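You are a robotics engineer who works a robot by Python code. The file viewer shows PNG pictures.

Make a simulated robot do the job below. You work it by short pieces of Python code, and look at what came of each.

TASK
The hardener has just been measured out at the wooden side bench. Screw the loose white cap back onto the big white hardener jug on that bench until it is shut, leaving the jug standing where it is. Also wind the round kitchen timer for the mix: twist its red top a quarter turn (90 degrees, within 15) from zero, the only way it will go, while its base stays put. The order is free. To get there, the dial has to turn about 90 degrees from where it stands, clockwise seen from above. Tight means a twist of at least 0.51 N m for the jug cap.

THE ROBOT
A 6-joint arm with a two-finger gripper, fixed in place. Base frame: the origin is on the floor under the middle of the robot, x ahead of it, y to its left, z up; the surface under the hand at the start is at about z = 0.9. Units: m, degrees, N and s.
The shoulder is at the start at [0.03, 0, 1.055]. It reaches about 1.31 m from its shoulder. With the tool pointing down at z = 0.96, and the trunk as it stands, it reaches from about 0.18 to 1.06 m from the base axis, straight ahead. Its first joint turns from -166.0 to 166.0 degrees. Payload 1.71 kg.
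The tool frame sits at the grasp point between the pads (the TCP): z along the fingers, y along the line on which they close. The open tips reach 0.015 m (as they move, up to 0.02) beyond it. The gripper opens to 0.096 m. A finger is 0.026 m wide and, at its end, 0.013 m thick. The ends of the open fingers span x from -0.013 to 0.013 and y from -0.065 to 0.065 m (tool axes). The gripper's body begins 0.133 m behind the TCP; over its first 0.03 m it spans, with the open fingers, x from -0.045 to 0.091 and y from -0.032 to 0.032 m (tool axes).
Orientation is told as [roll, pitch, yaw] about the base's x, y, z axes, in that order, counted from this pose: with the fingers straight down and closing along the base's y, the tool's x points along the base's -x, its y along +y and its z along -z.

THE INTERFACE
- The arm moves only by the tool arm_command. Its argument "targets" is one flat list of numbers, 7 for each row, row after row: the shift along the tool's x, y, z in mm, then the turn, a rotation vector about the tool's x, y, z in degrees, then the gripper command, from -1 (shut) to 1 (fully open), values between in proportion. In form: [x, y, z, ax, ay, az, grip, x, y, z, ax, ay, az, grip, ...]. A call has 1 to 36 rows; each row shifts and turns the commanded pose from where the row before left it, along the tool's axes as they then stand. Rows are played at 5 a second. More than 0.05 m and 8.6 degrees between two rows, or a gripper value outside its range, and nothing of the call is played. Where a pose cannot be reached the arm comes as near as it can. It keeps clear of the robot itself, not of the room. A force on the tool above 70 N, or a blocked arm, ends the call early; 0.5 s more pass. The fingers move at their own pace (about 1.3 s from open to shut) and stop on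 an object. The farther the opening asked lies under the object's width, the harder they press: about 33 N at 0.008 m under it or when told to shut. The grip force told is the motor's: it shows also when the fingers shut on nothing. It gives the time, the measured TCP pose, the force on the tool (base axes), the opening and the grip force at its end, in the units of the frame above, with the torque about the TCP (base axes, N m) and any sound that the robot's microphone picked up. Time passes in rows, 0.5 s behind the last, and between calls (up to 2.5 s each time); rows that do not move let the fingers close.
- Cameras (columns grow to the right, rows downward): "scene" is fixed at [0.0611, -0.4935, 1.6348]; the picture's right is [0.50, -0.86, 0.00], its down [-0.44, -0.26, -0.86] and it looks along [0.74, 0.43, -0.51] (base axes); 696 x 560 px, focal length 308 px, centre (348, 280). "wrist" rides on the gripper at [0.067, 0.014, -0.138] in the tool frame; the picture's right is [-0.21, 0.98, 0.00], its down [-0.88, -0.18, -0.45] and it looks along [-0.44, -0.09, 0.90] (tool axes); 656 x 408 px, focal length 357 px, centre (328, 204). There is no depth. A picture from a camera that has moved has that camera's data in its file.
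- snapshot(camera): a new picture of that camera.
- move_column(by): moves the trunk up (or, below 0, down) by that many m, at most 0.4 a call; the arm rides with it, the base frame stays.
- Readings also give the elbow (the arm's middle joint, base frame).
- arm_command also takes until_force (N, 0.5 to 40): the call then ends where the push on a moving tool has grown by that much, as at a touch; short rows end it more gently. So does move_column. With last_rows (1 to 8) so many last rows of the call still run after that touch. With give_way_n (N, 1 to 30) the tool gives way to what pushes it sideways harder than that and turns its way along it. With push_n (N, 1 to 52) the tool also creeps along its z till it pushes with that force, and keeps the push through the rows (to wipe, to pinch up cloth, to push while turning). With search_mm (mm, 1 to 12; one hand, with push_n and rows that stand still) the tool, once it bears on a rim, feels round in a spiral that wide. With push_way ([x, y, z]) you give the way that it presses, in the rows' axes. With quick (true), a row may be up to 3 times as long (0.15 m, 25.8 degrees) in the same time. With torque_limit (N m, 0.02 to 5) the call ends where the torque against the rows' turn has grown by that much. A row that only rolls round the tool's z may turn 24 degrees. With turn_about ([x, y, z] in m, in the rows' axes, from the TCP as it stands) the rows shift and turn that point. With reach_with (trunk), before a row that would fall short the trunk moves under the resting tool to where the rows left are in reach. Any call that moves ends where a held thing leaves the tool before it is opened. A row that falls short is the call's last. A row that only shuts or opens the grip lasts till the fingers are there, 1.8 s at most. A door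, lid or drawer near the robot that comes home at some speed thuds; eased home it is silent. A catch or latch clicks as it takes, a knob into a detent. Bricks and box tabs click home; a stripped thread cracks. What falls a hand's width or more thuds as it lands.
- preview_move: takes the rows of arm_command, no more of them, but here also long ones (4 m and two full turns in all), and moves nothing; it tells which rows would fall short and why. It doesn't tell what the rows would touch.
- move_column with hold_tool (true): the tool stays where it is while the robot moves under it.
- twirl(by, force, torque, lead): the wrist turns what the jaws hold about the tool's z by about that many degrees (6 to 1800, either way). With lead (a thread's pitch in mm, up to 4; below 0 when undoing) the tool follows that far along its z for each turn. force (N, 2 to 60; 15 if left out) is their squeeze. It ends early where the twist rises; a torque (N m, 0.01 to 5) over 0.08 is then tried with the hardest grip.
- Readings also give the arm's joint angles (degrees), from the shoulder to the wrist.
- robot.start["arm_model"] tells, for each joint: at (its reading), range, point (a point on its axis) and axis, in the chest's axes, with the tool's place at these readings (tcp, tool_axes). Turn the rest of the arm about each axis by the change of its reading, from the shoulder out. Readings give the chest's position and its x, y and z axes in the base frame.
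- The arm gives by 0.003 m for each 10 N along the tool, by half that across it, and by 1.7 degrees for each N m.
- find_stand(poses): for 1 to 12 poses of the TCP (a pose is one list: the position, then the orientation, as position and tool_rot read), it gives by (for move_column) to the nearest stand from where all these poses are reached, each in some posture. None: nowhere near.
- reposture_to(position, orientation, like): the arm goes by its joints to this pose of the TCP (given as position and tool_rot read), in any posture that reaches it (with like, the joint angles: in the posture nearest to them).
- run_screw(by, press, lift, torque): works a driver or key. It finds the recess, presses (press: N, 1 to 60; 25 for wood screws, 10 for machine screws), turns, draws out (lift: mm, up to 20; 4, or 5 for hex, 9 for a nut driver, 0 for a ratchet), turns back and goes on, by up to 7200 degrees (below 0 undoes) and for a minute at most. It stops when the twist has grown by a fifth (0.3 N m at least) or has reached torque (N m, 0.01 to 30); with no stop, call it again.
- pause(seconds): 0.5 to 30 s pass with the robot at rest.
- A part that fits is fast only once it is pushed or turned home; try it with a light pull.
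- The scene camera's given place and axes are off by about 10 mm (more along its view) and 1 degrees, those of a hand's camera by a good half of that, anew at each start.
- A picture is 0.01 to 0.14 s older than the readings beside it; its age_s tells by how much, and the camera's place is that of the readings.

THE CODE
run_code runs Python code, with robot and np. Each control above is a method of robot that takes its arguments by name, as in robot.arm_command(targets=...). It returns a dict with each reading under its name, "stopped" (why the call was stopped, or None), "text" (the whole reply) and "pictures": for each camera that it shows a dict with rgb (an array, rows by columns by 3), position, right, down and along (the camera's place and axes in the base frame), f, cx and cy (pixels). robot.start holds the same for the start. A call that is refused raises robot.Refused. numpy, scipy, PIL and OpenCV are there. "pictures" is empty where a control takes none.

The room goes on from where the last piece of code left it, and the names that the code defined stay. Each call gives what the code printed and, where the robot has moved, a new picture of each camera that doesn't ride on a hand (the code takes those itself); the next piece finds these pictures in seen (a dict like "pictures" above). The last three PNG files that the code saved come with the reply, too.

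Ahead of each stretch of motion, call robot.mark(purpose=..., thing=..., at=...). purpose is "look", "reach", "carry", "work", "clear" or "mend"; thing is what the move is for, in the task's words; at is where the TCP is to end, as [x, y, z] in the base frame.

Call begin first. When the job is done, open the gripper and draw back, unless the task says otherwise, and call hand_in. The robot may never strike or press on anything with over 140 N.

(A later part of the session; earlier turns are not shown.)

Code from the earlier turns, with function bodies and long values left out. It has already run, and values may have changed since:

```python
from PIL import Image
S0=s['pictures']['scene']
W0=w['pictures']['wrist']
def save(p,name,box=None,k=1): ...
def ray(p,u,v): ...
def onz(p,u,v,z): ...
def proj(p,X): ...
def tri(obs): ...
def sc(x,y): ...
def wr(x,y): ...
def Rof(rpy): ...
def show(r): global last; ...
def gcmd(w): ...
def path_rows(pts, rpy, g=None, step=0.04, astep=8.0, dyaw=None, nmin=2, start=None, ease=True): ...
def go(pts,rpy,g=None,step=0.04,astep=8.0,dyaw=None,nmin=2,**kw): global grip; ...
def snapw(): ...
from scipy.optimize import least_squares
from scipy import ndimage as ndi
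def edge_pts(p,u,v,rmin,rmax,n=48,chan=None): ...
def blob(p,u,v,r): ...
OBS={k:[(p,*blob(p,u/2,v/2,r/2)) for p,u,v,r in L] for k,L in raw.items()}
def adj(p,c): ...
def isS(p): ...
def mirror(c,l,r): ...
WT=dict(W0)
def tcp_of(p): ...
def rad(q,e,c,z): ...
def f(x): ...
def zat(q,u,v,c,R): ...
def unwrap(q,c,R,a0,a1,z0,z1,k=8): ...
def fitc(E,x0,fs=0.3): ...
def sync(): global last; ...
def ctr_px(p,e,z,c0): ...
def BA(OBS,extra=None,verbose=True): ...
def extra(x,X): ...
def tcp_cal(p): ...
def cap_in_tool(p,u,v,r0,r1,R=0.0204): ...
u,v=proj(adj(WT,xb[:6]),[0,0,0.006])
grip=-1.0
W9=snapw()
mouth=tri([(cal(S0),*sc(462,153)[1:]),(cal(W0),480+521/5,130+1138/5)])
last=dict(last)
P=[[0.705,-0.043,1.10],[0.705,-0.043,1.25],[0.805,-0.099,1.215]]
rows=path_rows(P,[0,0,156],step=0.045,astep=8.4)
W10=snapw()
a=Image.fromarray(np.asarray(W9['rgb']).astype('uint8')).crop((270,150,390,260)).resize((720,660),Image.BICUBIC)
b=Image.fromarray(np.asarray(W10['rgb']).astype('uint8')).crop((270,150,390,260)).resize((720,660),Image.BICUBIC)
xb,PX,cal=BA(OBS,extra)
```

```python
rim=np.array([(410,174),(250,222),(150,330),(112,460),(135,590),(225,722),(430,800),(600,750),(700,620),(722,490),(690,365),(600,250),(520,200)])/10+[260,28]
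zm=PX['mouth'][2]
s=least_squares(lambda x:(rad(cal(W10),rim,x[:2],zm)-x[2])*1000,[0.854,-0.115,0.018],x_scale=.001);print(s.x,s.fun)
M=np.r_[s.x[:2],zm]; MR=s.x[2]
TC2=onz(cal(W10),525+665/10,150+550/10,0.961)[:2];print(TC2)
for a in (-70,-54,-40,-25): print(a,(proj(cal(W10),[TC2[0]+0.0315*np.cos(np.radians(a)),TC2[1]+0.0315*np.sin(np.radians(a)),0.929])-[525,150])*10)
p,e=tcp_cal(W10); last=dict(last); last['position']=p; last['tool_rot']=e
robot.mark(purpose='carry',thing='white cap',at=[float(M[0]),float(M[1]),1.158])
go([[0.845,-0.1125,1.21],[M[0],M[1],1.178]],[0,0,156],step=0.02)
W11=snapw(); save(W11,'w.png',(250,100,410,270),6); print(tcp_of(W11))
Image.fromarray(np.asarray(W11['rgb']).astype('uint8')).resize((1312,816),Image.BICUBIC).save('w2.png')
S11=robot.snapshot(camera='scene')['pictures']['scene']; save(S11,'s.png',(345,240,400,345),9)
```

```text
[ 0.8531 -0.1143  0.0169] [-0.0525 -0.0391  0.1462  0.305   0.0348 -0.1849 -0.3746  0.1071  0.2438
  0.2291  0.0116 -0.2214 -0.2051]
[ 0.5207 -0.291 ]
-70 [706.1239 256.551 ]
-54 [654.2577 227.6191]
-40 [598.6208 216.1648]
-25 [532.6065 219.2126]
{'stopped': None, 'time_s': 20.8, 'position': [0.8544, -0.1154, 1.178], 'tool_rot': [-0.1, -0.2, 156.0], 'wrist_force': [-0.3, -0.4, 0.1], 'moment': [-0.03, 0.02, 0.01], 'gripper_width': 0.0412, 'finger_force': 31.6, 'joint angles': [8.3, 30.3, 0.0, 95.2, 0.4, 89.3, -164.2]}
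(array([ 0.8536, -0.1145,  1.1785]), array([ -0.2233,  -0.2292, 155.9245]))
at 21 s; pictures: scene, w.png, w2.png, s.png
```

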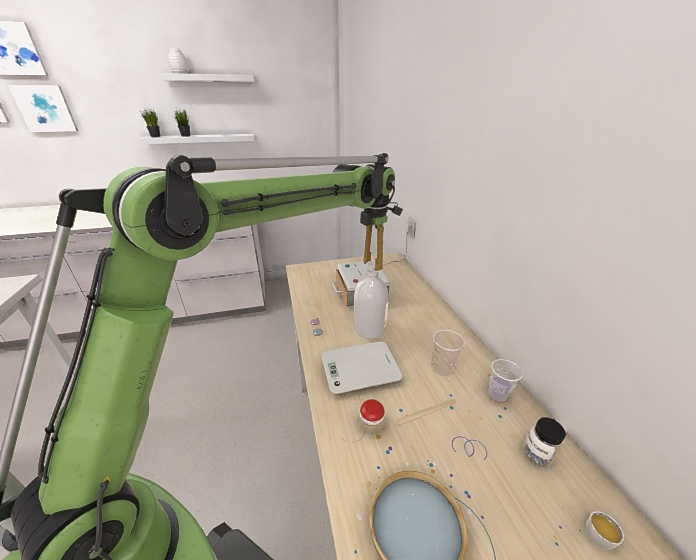

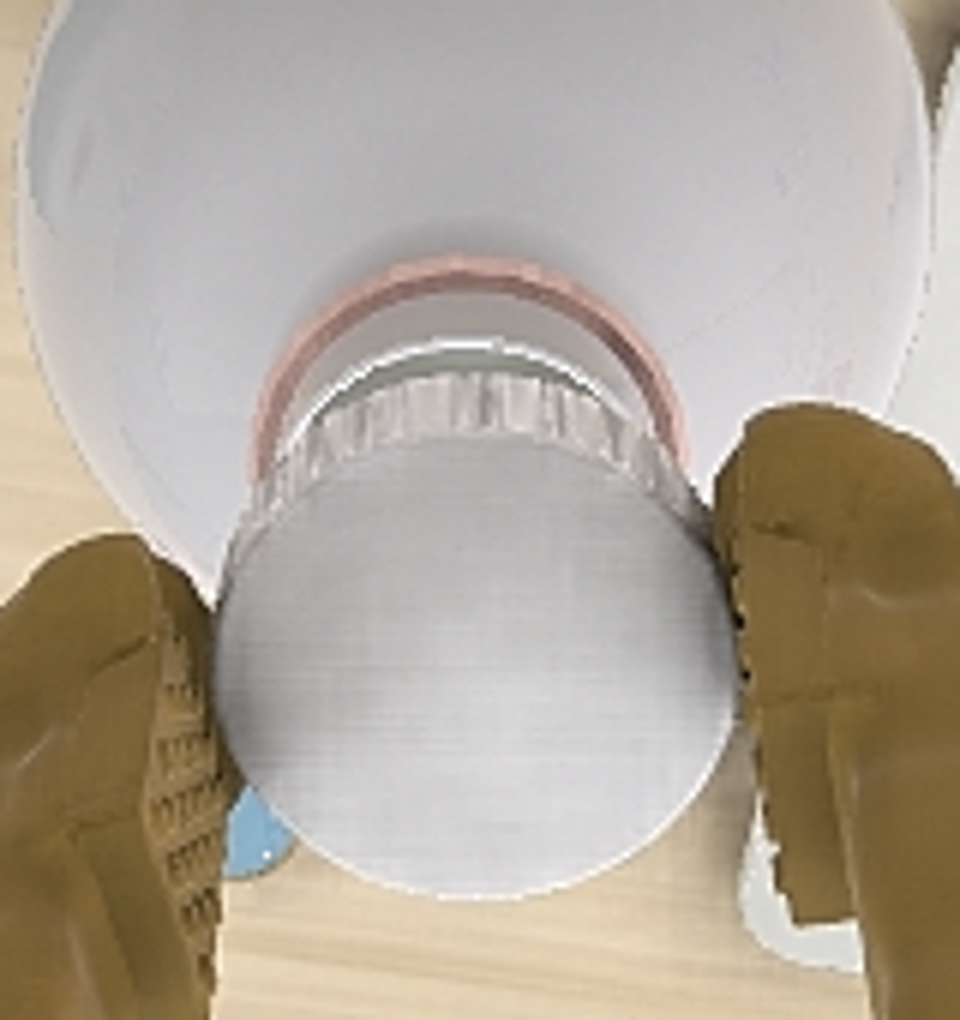

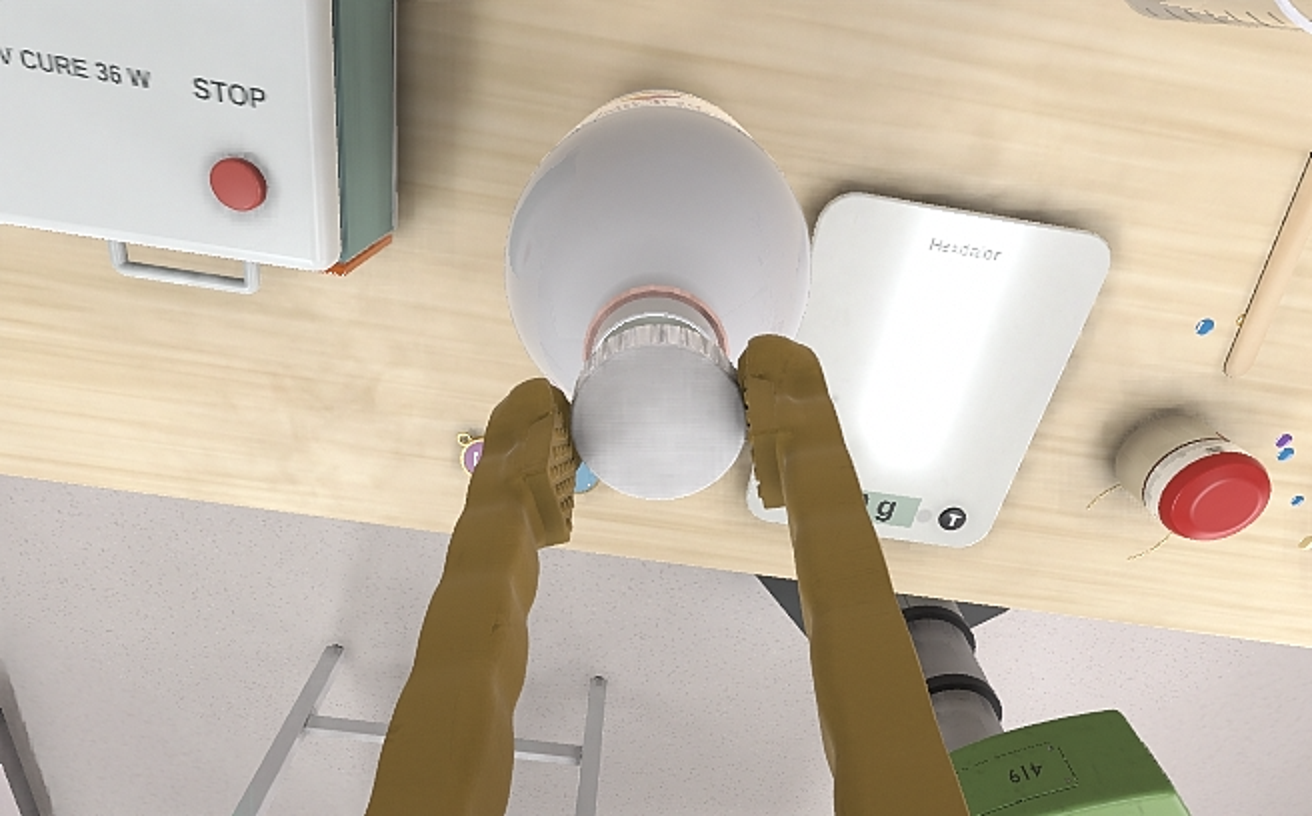

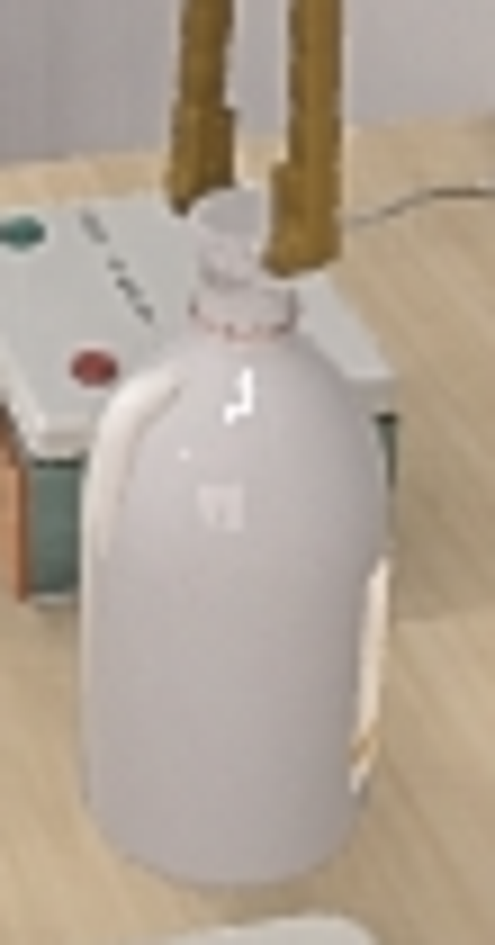

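```python
for k,L in {'blue':[(W11,1204,326,8)],'b3':[(W11,1285,454,6.5)],'p3':[(W11,1284,441,6.5)],'T':[(W11,952,518,12)],'red':[(W11,237,184,26)]}.items():
    OBS[k]+=[(p,*blob(p,u_/2,v_/2,r/2)) for p,u_,v_,r in L]
OBS['mouth'][2]=(W10,*proj(cal(W10),M))
rim2=np.array([(285,450),(305,420),(340,385),(400,355),(470,343),(540,357),(590,382),(625,412)])/6+[250,100]
s=least_squares(lambda x:(rad(cal(W11),rim2,x[:2],zm)-MR)*1000,[0.854,-0.115],x_scale=.001);print(s.x,s.fun)
OBS['mouth'].append((W11,*proj(cal(W11),[s.x[0],s.x[1],zm])))
xb,PX,cal=BA(OBS,extra,verbose=False)
p,e=tcp_cal(W11); print(PX['mouth'],p,e,'mouth in tool',Rof(e).T@(PX['mouth']-p)*1000)
ct=cap_in_tool(W9,u,v,34,52,0.0201)
bot=np.array([(262,480),(300,430),(350,396),(410,377),(470,371),(540,377),(600,401),(650,437),(690,485)])/6+[250,100]
T=adj(WT,xb[:6])
for z in (0.019,0.021):
    s=least_squares(lambda x:(rad(T,bot,x[:2],z)-x[2])*1000,[0,0,0.02],x_scale=.001);print(z,s.x*1000)
save(W11,'t.png',(545,195,650,280),10)
for a in (-70,-54,-40,-25): print(a,(proj(cal(W11),[TC2[0]+0.0315*np.cos(np.radians(a)),TC2[1]+0.0315*np.sin(np.radians(a)),0.929])-[545,195])*10)
```

```text
[ 0.8532 -0.1137] [ 0.3425  0.1079 -0.0168 -0.2413 -0.1344 -0.1487  0.0974  0.3877]
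wrist [ 0.0003 -0.0058 -0.0036 -0.0006 -0.0026 -0.0069] [0.0004 0.0019 0.0036 0.0013 0.0014 0.0018] 
scene [-0.002   0.0047  0.0109  0.004  -0.0039 -0.0062] [0.0036 0.0048 0.0026 0.0036 0.0035 0.0026]
[ 0.8533 -0.1141  1.1441] [ 0.8535 -0.1147  1.1781] [ -0.2259  -0.1843 155.8289] mouth in tool [-0.2168 -0.2995 33.9725]
cap in tool [-1.0187  0.5024  6.0549] 0.09773015174289156
0.019 [-0.7584  0.2141 20.1205]
0.021 [-1.7076  0.014  20.376 ]
-70 [720.9287 262.9427]
-54 [668.1197 235.2464]
-40 [610.8542 224.3572]
-25 [542.4044 227.433 ]
at 21 s; pictures: t.png
```

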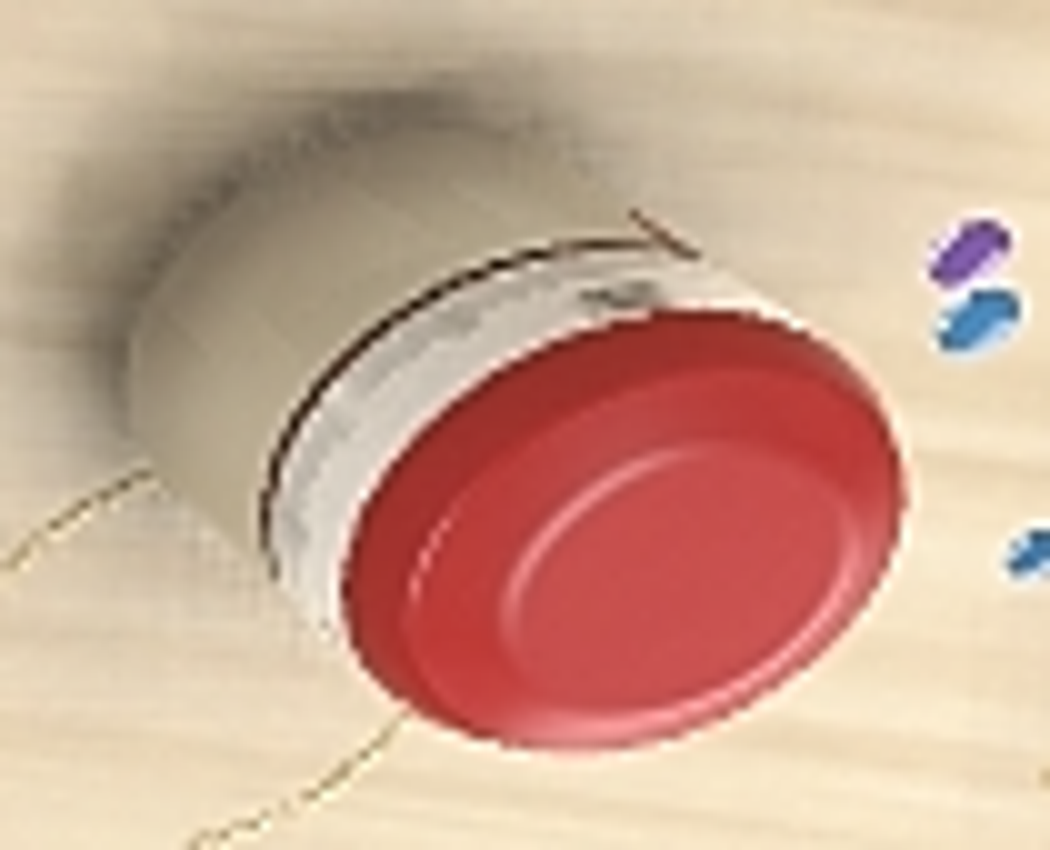

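```python
last=dict(last); last['position']=p; last['tool_rot']=e
tgt=PX['mouth']-Rof([0,0,156])@np.array([-0.0006,0.0003,0])
rows=list(path_rows([[tgt[0],tgt[1],1.170]],[0,0,156],nmin=2))+[[0,0,2.5,0,0,0,-1]]*8
r=show(robot.arm_command(targets=[float(x) for x in np.ravel(rows)],until_force=4)); print(r['text'])
W12=snapw(); save(W12,'w.png',(250,100,410,270),6); print(tcp_of(W12))
```

```text
{'stopped': "stopped in row 6: the force on the tool changed by as much as was asked; the commanded pose now lies on the row's line, as far along as the tool got", 'time_s': 22.4, 'position': [0.8552, -0.114, 1.1647], 'tool_rot': [-0.1, -0.2, 156.0], 'wrist_force': [-0.1, -0.1, 1.2], 'moment': [-0.01, -0.02, 0.03], 'gripper_width': 0.0412, 'finger_force': 31.9, 'joint angles': [8.2, 30.5, 0.0, 96.8, 0.4, 89.2, -164.2]}
time_s: 22.4
position: [0.8552, -0.114, 1.1647]
tool_rot: [-0.1, -0.2, 156.0]
wrist_force: [-0.1, -0.1, 1.2]
moment: [-0.01, -0.02, 0.03]
gripper_width: 0.0412
finger_force: 31.9
joint angles: [8.2, 30.5, 0.0, 96.8, 0.4, 89.2, -164.2]
elbow: [0.2809, -0.0348, 1.4831]
joints allow a turn about the tool's z of: [330.0, 0.0]
trunk travel left (down, up): [-0.222, 0.168]
chest position: [0.0161, -0.0001, 1.0537]
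chest axes: [[0.9999, 0.0, -0.0157], [0.0, 1.0, 0.0], [0.0157, 0.0, 0.9999]]
stopped in row 6: the force on the tool changed by as much as was asked; the commanded pose now lies on the row's line, as far along as the tool got
(array([ 0.8547, -0.114 ,  1.1663]), array([ -0.2579,  -0.0766, 155.9053]))
at 22 s; pictures: scene, w.png
```

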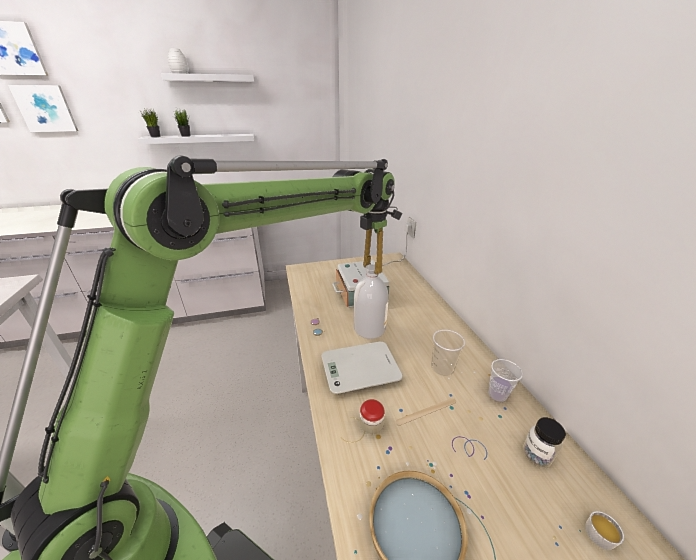

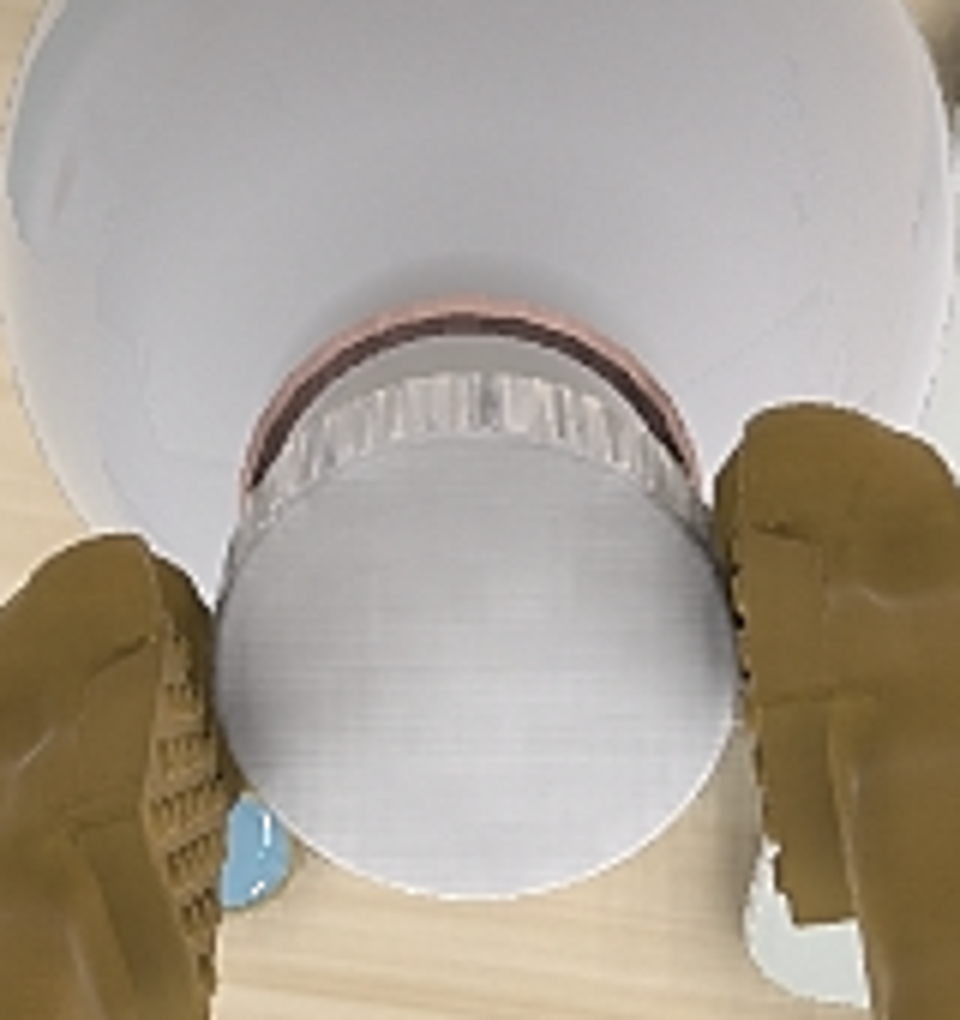

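```python
def ring_pts(q,p,c,z,R,angs,chan,dr=0.0025):
    im=np.asarray(p['rgb']).astype(float); out=[]
    for a in np.radians(angs):
        rs=np.linspace(R-dr,R+dr,101); X=np.stack([c[0]+rs*np.cos(a),c[1]+rs*np.sin(a),0*rs+z],-1); uv=proj(q,X)
        pr=np.stack([ndi.map_coordinates(im[...,k],[uv[:,1]-.5,uv[:,0]-.5],order=1) for k in range(3)],-1)
        g=ndi.gaussian_filter1d(pr,4,axis=0,order=1,mode='nearest')@np.array(chan,float); out.append(uv[g.argmax()])
    return np.array(out)
Mm=PX['mouth']
r10=ring_pts(cal(W10),W10,Mm,1.127,0.0205,np.arange(-160,50,5),[-1,.5,.5])
r11=ring_pts(cal(W11),W11,Mm,1.127,0.0205,np.arange(-125,56,5),[-1,.5,.5])
s=least_squares(lambda x:np.r_[(rad(cal(W10),r10,x[:2],x[2])-x[3])*1000,(rad(cal(W11),r11,x[:2],x[2])-x[3])*1000],[Mm[0],Mm[1],1.127,0.0205],loss='cauchy',f_scale=.2,x_scale=.001); print(s.x,np.median(abs(s.fun)))
RR=s.x[3]; ZR=s.x[2]
r12=ring_pts(cal(W12),W12,Mm,1.127,0.0205,np.arange(-115,46,5),[-1,.5,.5])
for rr,z in ((r11,1.1781-ZR),(r12,1.1653-ZR)):
    s=least_squares(lambda x:(rad(T,rr,x[:2],x[2])-RR)*1000,[0,0,0.04],loss='cauchy',f_scale=.2,x_scale=.001); print('free',s.x*1000)
    s=least_squares(lambda x:(rad(T,rr,x[:2],z)-RR)*1000,[0,0],loss='cauchy',f_scale=.2,x_scale=.001); print('fixed',s.x*1000,z)
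for k,L in {'blue':8,'b3':6.5,'p3':6.5,'T':12,'red':27}.items():
    uu,vv=proj(cal(W12),PX[k]); OBS[k].append((W12,*blob(W12,uu,vv,L/2)))
xb,PX,cal=BA(OBS,extra,verbose=False)
for W in (W11,W12):
    p,e=tcp_cal(W); print(PX['mouth'],p,e,'mouth in tool',Rof(e).T@(PX['mouth']-p)*1000)
```

```text
[ 0.8533 -0.1141  1.1314  0.0205] 0.08725596135376185
free [-0.24   -0.1972 46.7661]
fixed [-0.2303 -0.1949] 0.04672906056045667
free [ 0.2388  0.1827 33.2831]
fixed [0.057  0.1443] 0.03392906056045675
wrist [ 0.0002 -0.0057 -0.0036 -0.0011 -0.0024 -0.0071] [0.0004 0.0018 0.0036 0.0012 0.0013 0.0017] 
scene [-0.0018  0.0048  0.0105  0.0044 -0.0041 -0.0064] [0.0036 0.0048 0.0026 0.0036 0.0035 0.0026]
[ 0.8536 -0.114   1.1443] [ 0.8538 -0.1146  1.1783] [ -0.2425  -0.1432 155.8348] mouth in tool [-0.3712 -0.3417 33.994 ]
[ 0.8536 -0.114   1.1443] [ 0.8539 -0.114   1.1653] [ -0.2368  -0.1532 155.9087] mouth in tool [-0.254   0.2033 20.9751]
at 22 s; pictures: none, as the robot has not moved
```

```python
rows=[[1.3,0,0,0,0,0,-1]]+[[0,0,2,0,0,0,-1]]*7
r=show(robot.arm_command(targets=[float(x) for x in np.ravel(rows)],until_force=6))
W13=snapw(); save(W13,'w.png',(250,100,410,270),6); print(tcp_of(W13))
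```

```text
{'stopped': "stopped in row 5: the force on the tool changed by as much as was asked; the commanded pose now lies on the row's line, as far along as the tool got", 'time_s': 24.0, 'position': [0.8552, -0.1165, 1.1594], 'tool_rot': [-0.1, -0.2, 156.0], 'wrist_force': [3.2, 0.6, 1.9], 'moment': [-0.04, 0.0, 0.03], 'gripper_width': 0.0412, 'finger_force': 32.1, 'joint angles': [8.2, 30.7, 0.0, 97.3, 0.3, 89.2, -164.2]}
(array([ 0.8553, -0.1136,  1.1587]), array([ -0.0884,  -0.1781, 155.9288]))
at 24 s; pictures: scene, w.png
```

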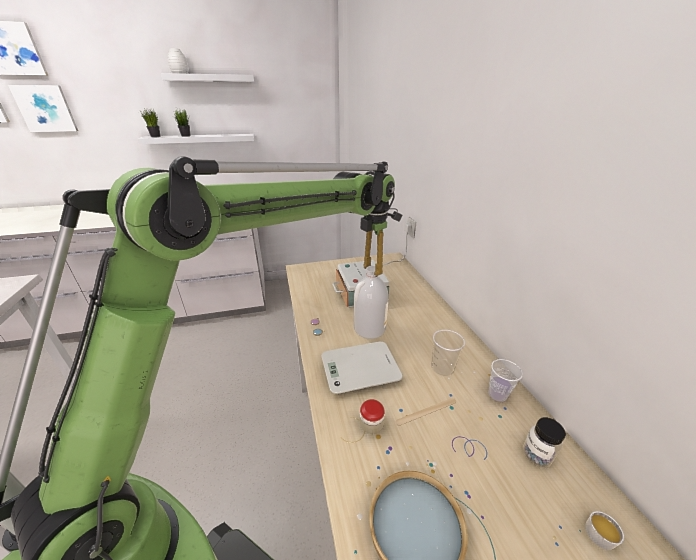

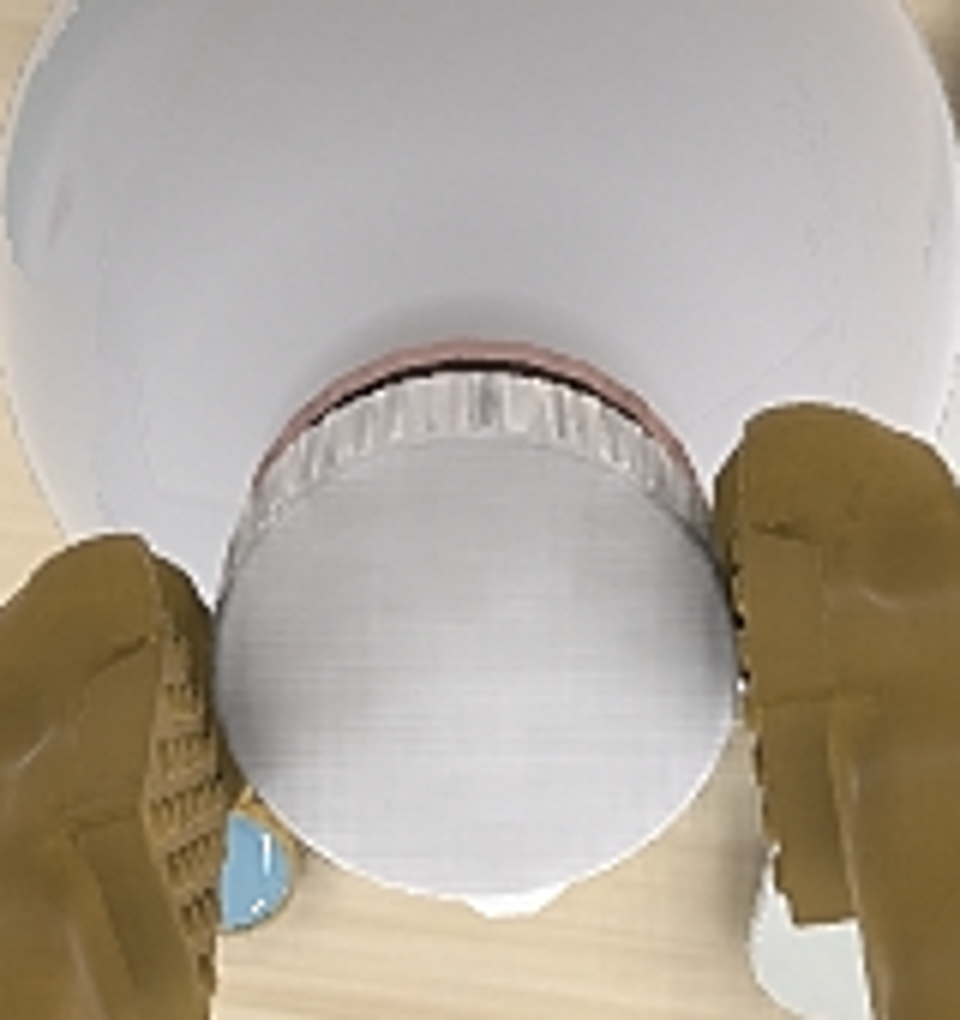

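```python
r13=ring_pts(T,W13,[-0.0013,0.0002],0.0275,0.0205,np.arange(-45,70,4),[-1,.5,.5],dr=0.002)
s=least_squares(lambda x:(rad(T,r13,x[:2],0.0276)-RR)*1000,[0,0],loss='cauchy',f_scale=.2,x_scale=.001); print('ring',s.x*1000)
AX=[-0.0013,0.0002,0.015]
robot.mark(purpose='work',thing='white cap',at=[0.8536,-0.114,1.155])
angs=[0,10]+[18]*12+[12]+[8]*11
print(sum(angs))
try:
    r=robot.arm_command(targets=[float(x) for a in angs for x in [0,0,0,0,0,a,-1]],push_n=10,torque_limit=0.3,turn_about=AX)
except robot.Refused as ex:
    print('refused',ex)
    angs=[4]+[8.5]*35
    r=robot.arm_command(targets=[float(x) for a in angs for x in [0,0,0,0,0,a,-1]],push_n=10,torque_limit=0.3,turn_about=AX)
show(r); print(r['text'])
W14=snapw(); save(W14,'w.png',None,2); print(tcp_of(W14))
S14=robot.snapshot(camera='scene')['pictures']['scene']; save(S14,'s.png',(345,240,400,345),9)
```

```text
ring [-1.7095  0.2916]
326
{'stopped': None, 'time_s': 30.3, 'position': [0.8544, -0.1145, 1.1556], 'tool_rot': [0.1, 0.4, -169.9], 'wrist_force': [4.5, 0.6, 9.1], 'moment': [0.0, -0.09, 0.06], 'gripper_width': 0.0412, 'finger_force': 31.9, 'joint angles': [8.1, 30.6, 0.0, 97.9, 0.2, 88.9, 161.8]}
time_s: 30.3
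position: [0.8544, -0.1145, 1.1556]
tool_rot: [0.1, 0.4, -169.9]
wrist_force: [4.5, 0.6, 9.1]
moment: [0.0, -0.09, 0.06]
gripper_width: 0.0412
finger_force: 31.9
joint angles: [8.1, 30.6, 0.0, 97.9, 0.2, 88.9, 161.8]
elbow: [0.2821, -0.0369, 1.4842]
joints allow a turn about the tool's z of: [10.0, -330.0]
trunk travel left (down, up): [-0.222, 0.168]
chest position: [0.0157, -0.0001, 1.0537]
chest axes: [[0.9999, 0.0, -0.0153], [0.0, 1.0, 0.0], [0.0153, 0.0, 0.9999]]
(array([ 0.8549, -0.1137,  1.1557]), array([  -0.0451,    0.256 , -169.9333]))
at 30 s; pictures: scene, w.png, s.png
```

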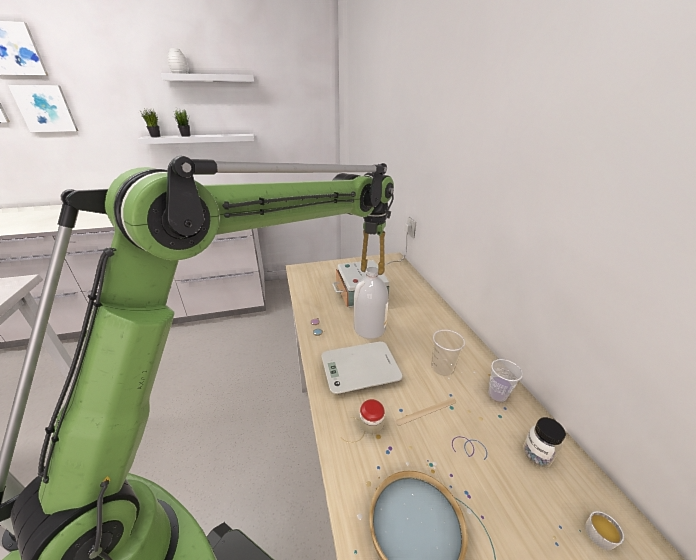

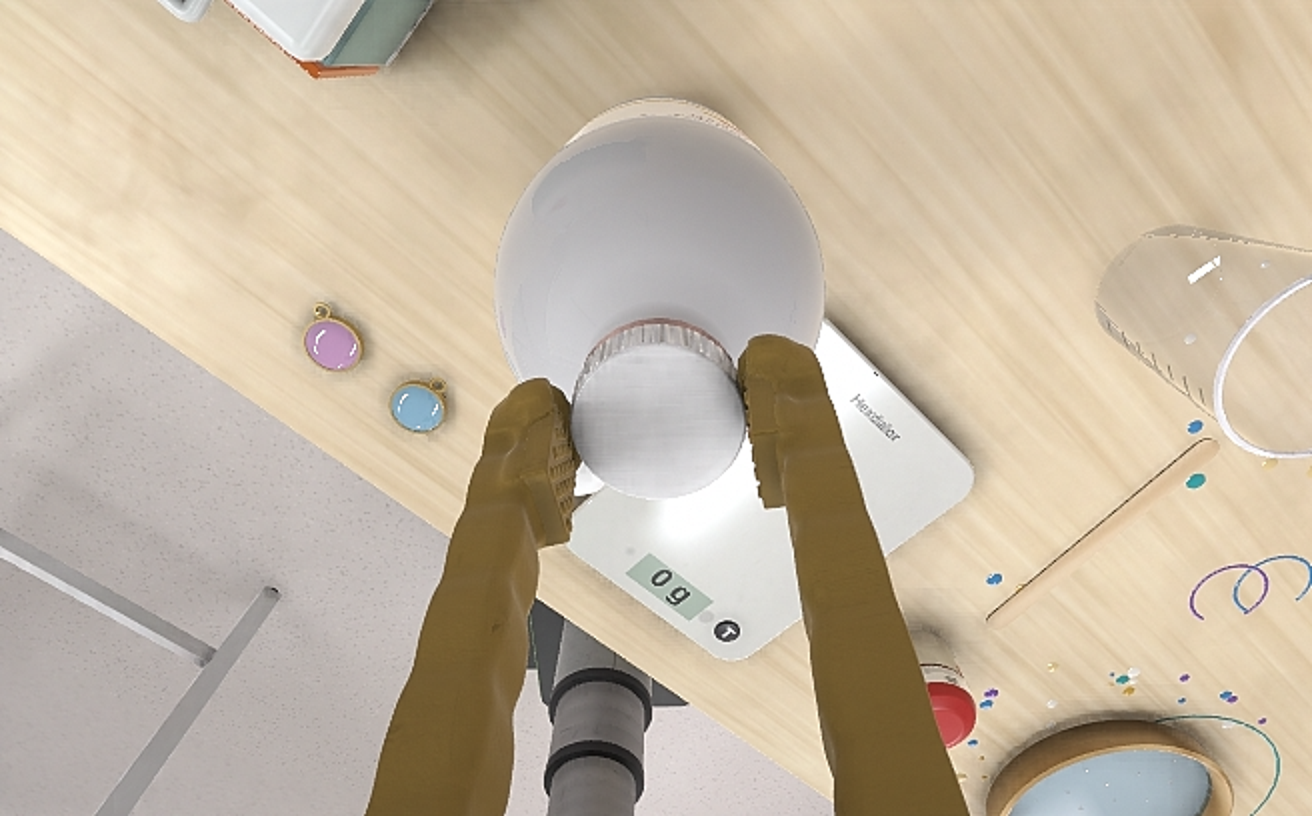

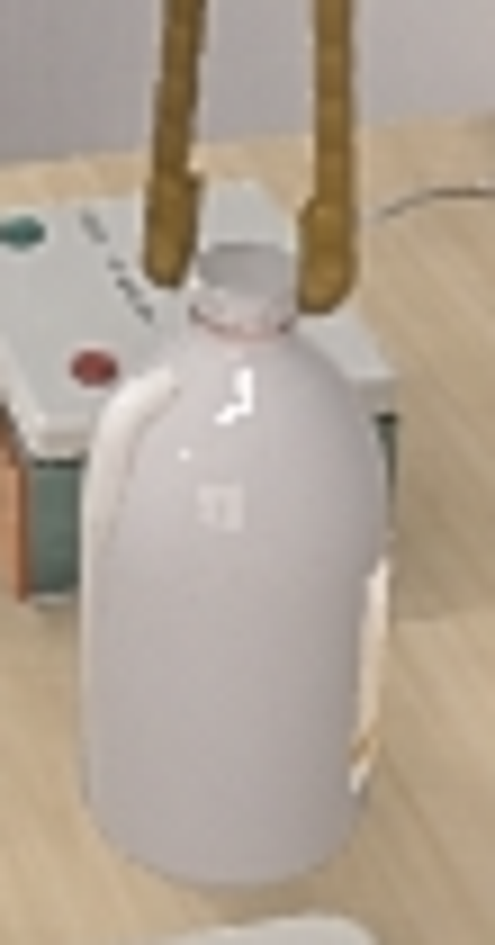

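```python
go_=gcmd(0.054)
rows=[[-0.4,0,-1.7,0,0,0,-1],[0,0,0,0,0,0,go_]]+[[0,0,0,0,0,-a,go_] for a in [10]+[23.5]*13+[10]]
r=show(robot.arm_command(targets=[float(x) for x in np.ravel(rows)])); grip=go_
W15=snapw(); save(W15,'w.png',(220,120,440,300),5); print(tcp_of(W15))
S15=robot.snapshot(camera='scene')['pictures']['scene']; save(S15,'s.png',(345,240,400,345),9)
```

```text
{'stopped': None, 'time_s': 35.1, 'position': [0.8549, -0.1146, 1.1539], 'tool_rot': [0.1, -0.1, 155.7], 'wrist_force': [1.2, 0.1, 0.2], 'moment': [-0.02, -0.01, 0.0], 'gripper_width': 0.0534, 'finger_force': 0.1, 'joint angles': [8.1, 30.8, 0.0, 97.9, 0.0, 89.3, -163.7]}
(array([ 0.8548, -0.1138,  1.1531]), array([  0.0792,  -0.1273, 155.5559]))
at 35 s; pictures: scene, w.png, s.png
```

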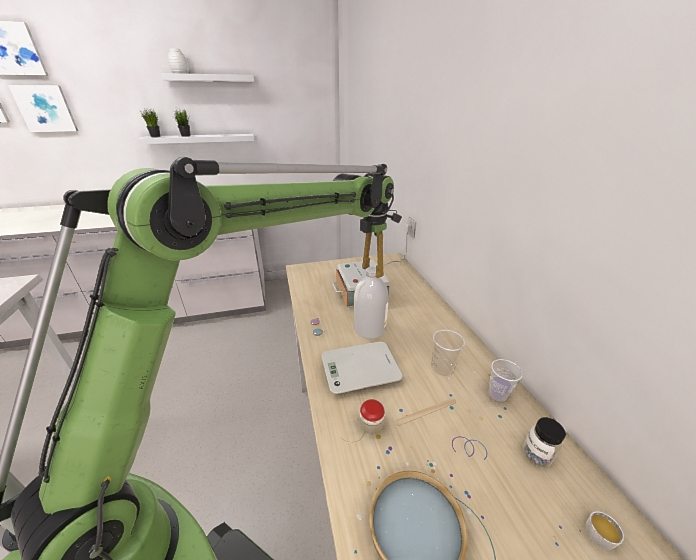

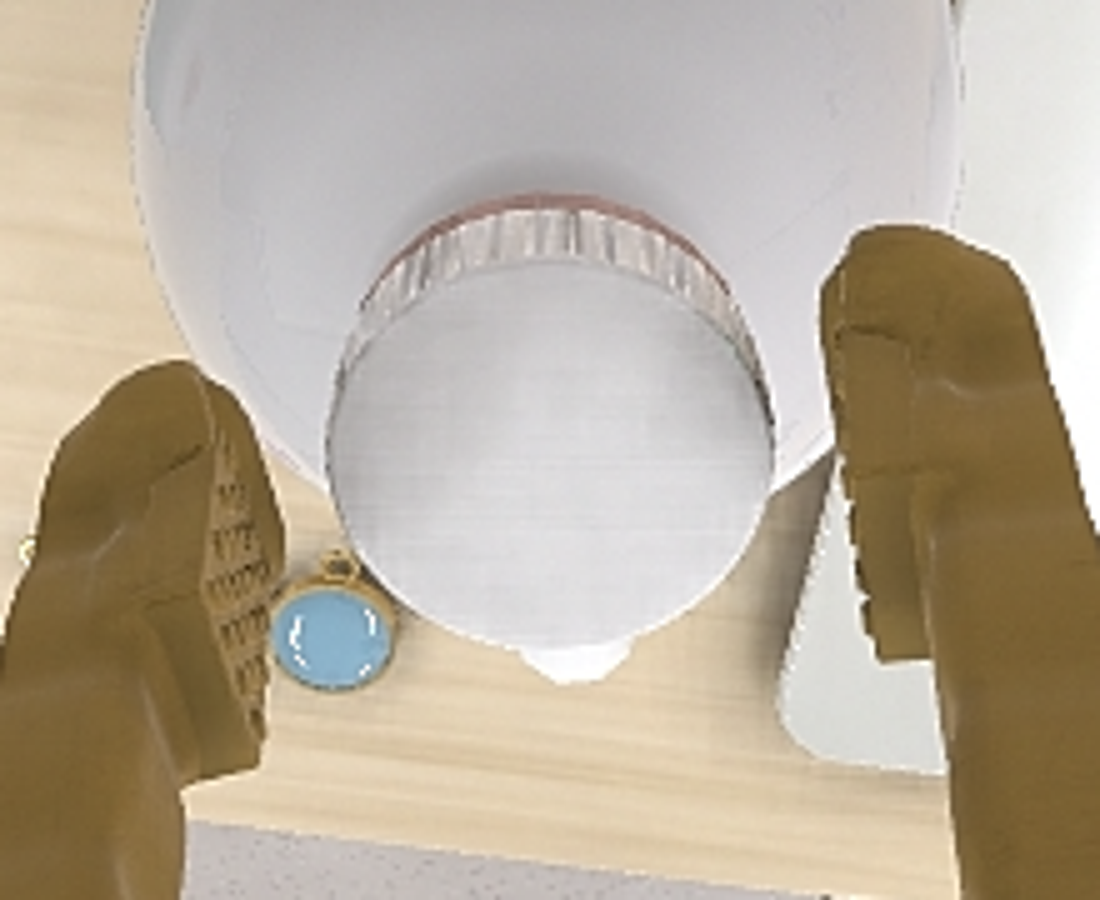

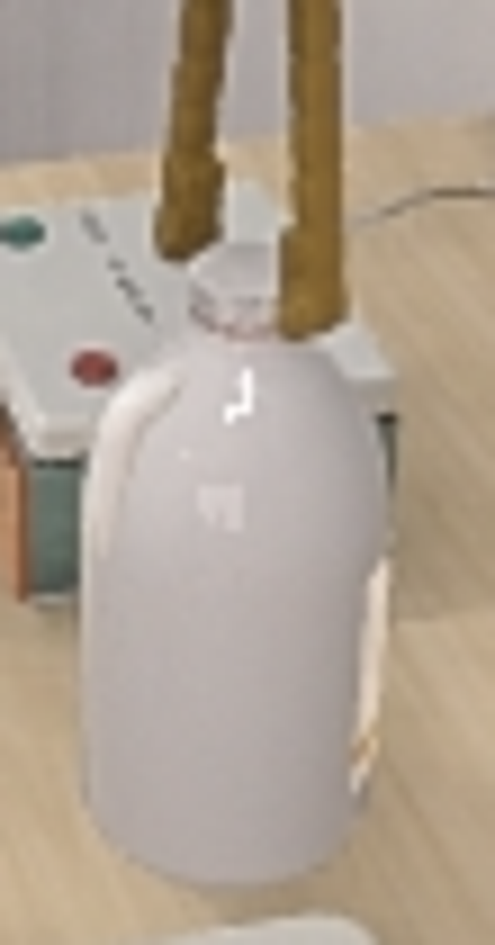

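```python
ee=np.array([(328,455),(350,555),(420,618),(500,646),(640,635),(720,585),(765,510),(700,320),(630,275),(550,260),(470,275),(390,325)])/5+[220,120]
s=least_squares(lambda x:(rad(T,ee,x[:2],0.0043)-x[2])*1000,[0,0,0.02],x_scale=.001);print(s.x*1000)
grip=-1.0
r=show(robot.arm_command(targets=[-0.3,0.3,0,0,0,0,-1, 0,0,0,0,0,0,-1]))
angs=[0,0,5]+[9]*33
r=robot.arm_command(targets=[float(x) for a in angs for x in [0,0,0,0,0,a,-1]],push_n=18,torque_limit=0.25)
show(r); print(r['text'])
W16=snapw(); save(W16,'w.png',None,2); print(tcp_of(W16))
S16=robot.snapshot(camera='scene')['pictures']['scene']; save(S16,'s.png',(345,240,400,345),9)
```

```text
[-0.486   0.719  20.0571]
{'stopped': None, 'time_s': 36.2, 'position': [0.8555, -0.1148, 1.1527], 'tool_rot': [0.1, -0.3, 155.7], 'wrist_force': [-2.3, 1.2, 0.8], 'moment': [-0.01, 0.03, -0.03], 'gripper_width': 0.0403, 'finger_force': 31.9, 'joint angles': [8.1, 30.8, 0.0, 98.0, 0.1, 89.4, -163.8]}
{'stopped': 'stopped in row 6: the torque grew by the amount asked; the commanded pose is now the measured one', 'time_s': 37.9, 'position': [0.856, -0.1153, 1.1524], 'tool_rot': [0.2, -0.2, 140.7], 'wrist_force': [0.8, -0.1, 3.9], 'moment': [0.02, -0.03, -0.05], 'gripper_width': 0.0403, 'finger_force': 31.5, 'joint angles': [8.2, 30.9, 0.0, 98.0, 0.1, 89.3, -148.8]}
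time_s: 37.9
position: [0.856, -0.1153, 1.1524]
tool_rot: [0.2, -0.2, 140.7]
wrist_force: [0.8, -0.1, 3.9]
moment: [0.02, -0.03, -0.05]
gripper_width: 0.0403
finger_force: 31.5
joint angles: [8.2, 30.9, 0.0, 98.0, 0.1, 89.3, -148.8]
elbow: [0.288, -0.0358, 1.4811]
joints allow a turn about the tool's z of: [320.0, -20.0]
trunk travel left (down, up): [-0.222, 0.168]
chest position: [0.0161, -0.0001, 1.0536]
chest axes: [[0.9999, 0.0, -0.0157], [0.0, 1.0, 0.0], [0.0157, 0.0, 0.9999]]
stopped in row 6: the torque grew by the amount asked; the commanded pose is now the measured one
(array([ 0.8566, -0.1155,  1.1532]), array([  0.1573,  -0.1258, 140.608 ]))
at 38 s; pictures: scene, w.png, s.png
```

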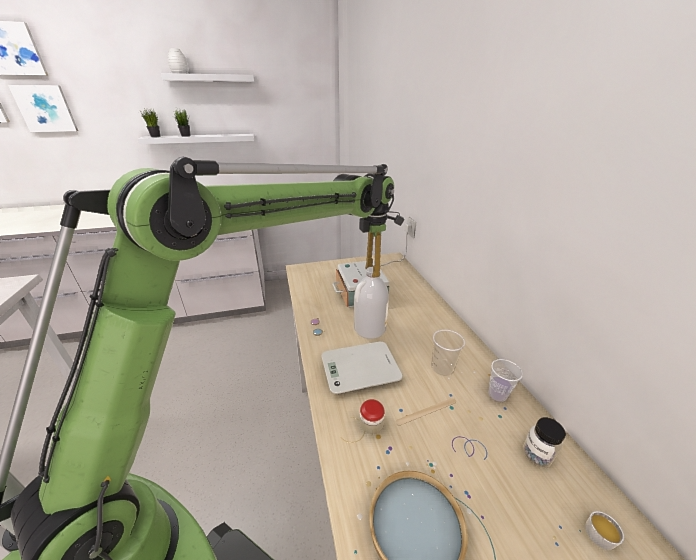

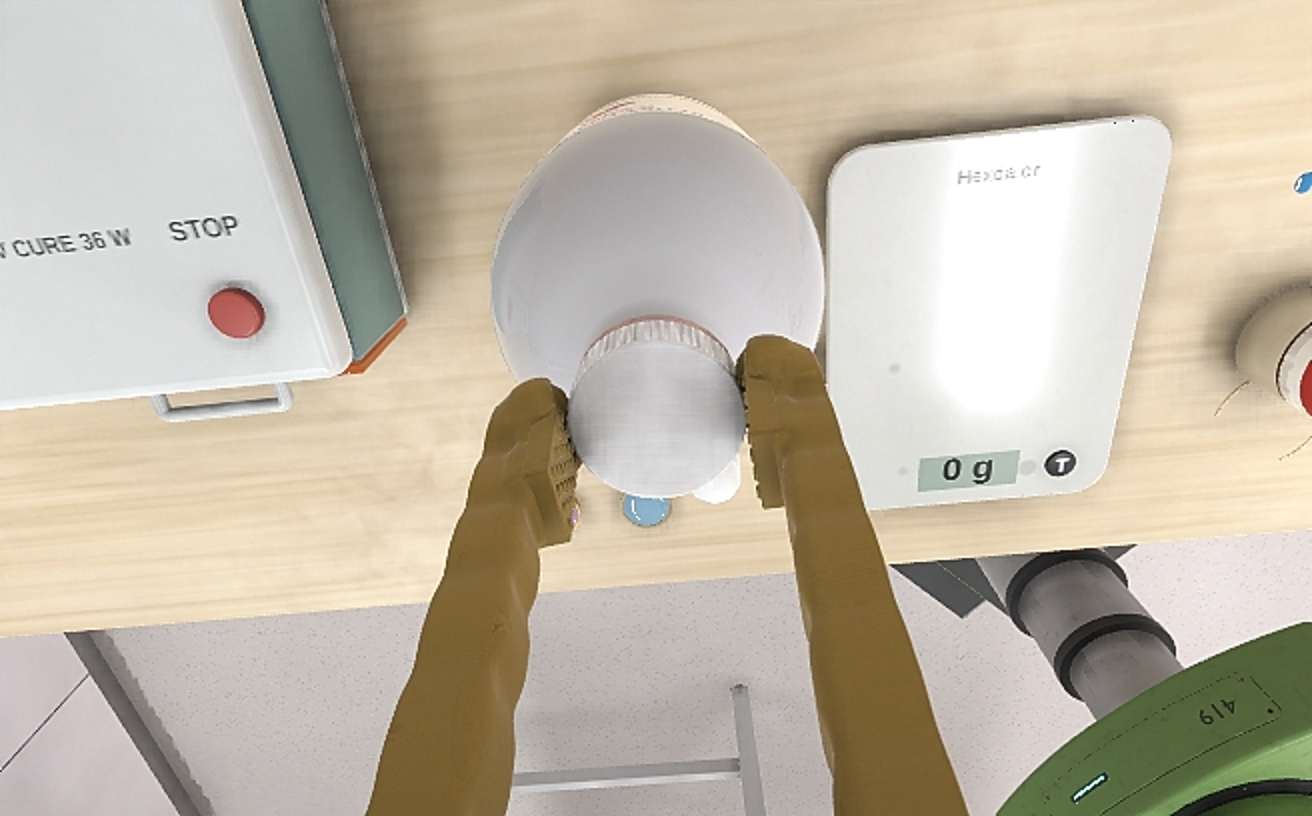

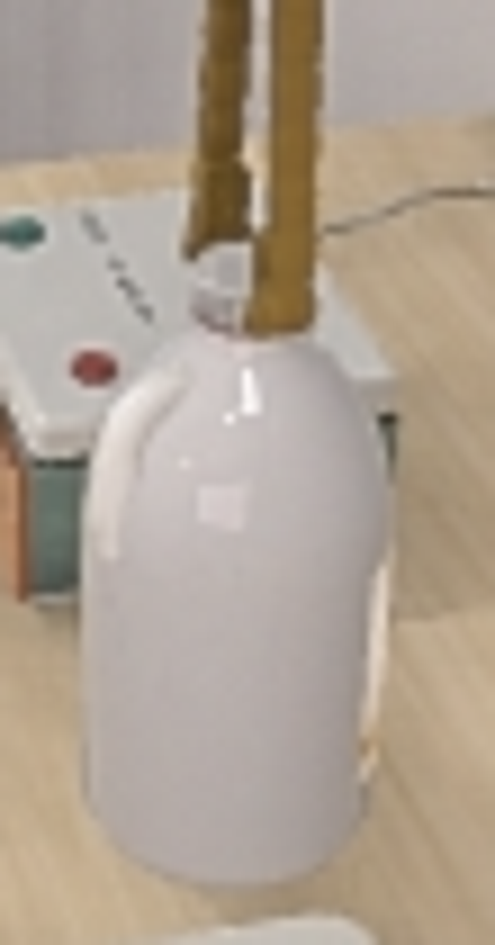

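```python
def hdir(W,u_,v_,c): 
    X=onz(cal(W),u_,v_,1.085); d=X[:2]-c; return np.degrees(np.arctan2(d[1],d[0])),np.linalg.norm(d)
print(hdir(W10,626/2,305/2,PX['mouth'][:2]),hdir(W15,220+572/5,120+682/5,tcp_of(W15)[0][:2]),hdir(W16,722/2,501/2,tcp_of(W16)[0][:2]))
angs=[0]*5+[1.2]*10
r=robot.arm_command(targets=[float(x) for a in angs for x in [0,0,0,0,0,a,-1]],push_n=28,torque_limit=0.7)
show(r); print(r['text'])
W17=snapw(); save(W17,'w.png',None,2); print(tcp_of(W17))
def pair(A,B,name,box=(270,150,390,270),k=6):
    f=lambda W: np.asarray(Image.fromarray(np.asarray(W['rgb']).astype('uint8')).crop(box).resize(((box[2]-box[0])*k,(box[3]-box[1])*k),Image.BICUBIC))
    Image.fromarray(np.hstack([f(A),f(B)])).save(name)
pair(W16,W17,'c.png')
S17=robot.snapshot(camera='scene')['pictures']['scene']; pair(S0,S17,'s.png',(345,240,400,345),9)
```

```text
(np.float64(147.0270003668644), np.float64(0.06256582170033767)) (np.float64(147.57186575587403), np.float64(0.0685252604681969)) (np.float64(148.77849720526515), np.float64(0.06742348069852669))
{'stopped': None, 'time_s': 43.1, 'position': [0.8546, -0.1151, 1.1524], 'tool_rot': [0.6, -0.1, 129.9], 'wrist_force': [-2.4, -1.5, 26.9], 'moment': [-0.07, 0.1, 0.56], 'gripper_width': 0.0403, 'finger_force': 30.5, 'joint angles': [8.1, 31.1, 0.0, 98.3, -0.2, 89.6, -138.0]}
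time_s: 43.1
position: [0.8546, -0.1151, 1.1524]
tool_rot: [0.6, -0.1, 129.9]
wrist_force: [-2.4, -1.5, 26.9]
moment: [-0.07, 0.1, 0.56]
gripper_width: 0.0403
finger_force: 30.5
joint angles: [8.1, 31.1, 0.0, 98.3, -0.2, 89.6, -138.0]
elbow: [0.2856, -0.0367, 1.481]
joints allow a turn about the tool's z of: [300.0, -30.0]
trunk travel left (down, up): [-0.222, 0.168]
chest position: [0.0157, 0.0004, 1.0554]
chest axes: [[0.9999, 0.0, -0.0142], [0.0, 1.0, -0.0001], [0.0142, 0.0001, 0.9999]]
(array([ 0.854 , -0.1144,  1.1519]), array([  0.4528,  -0.1273, 129.9242]))
at 43 s; pictures: scene, w.png, c.png, s.png
```

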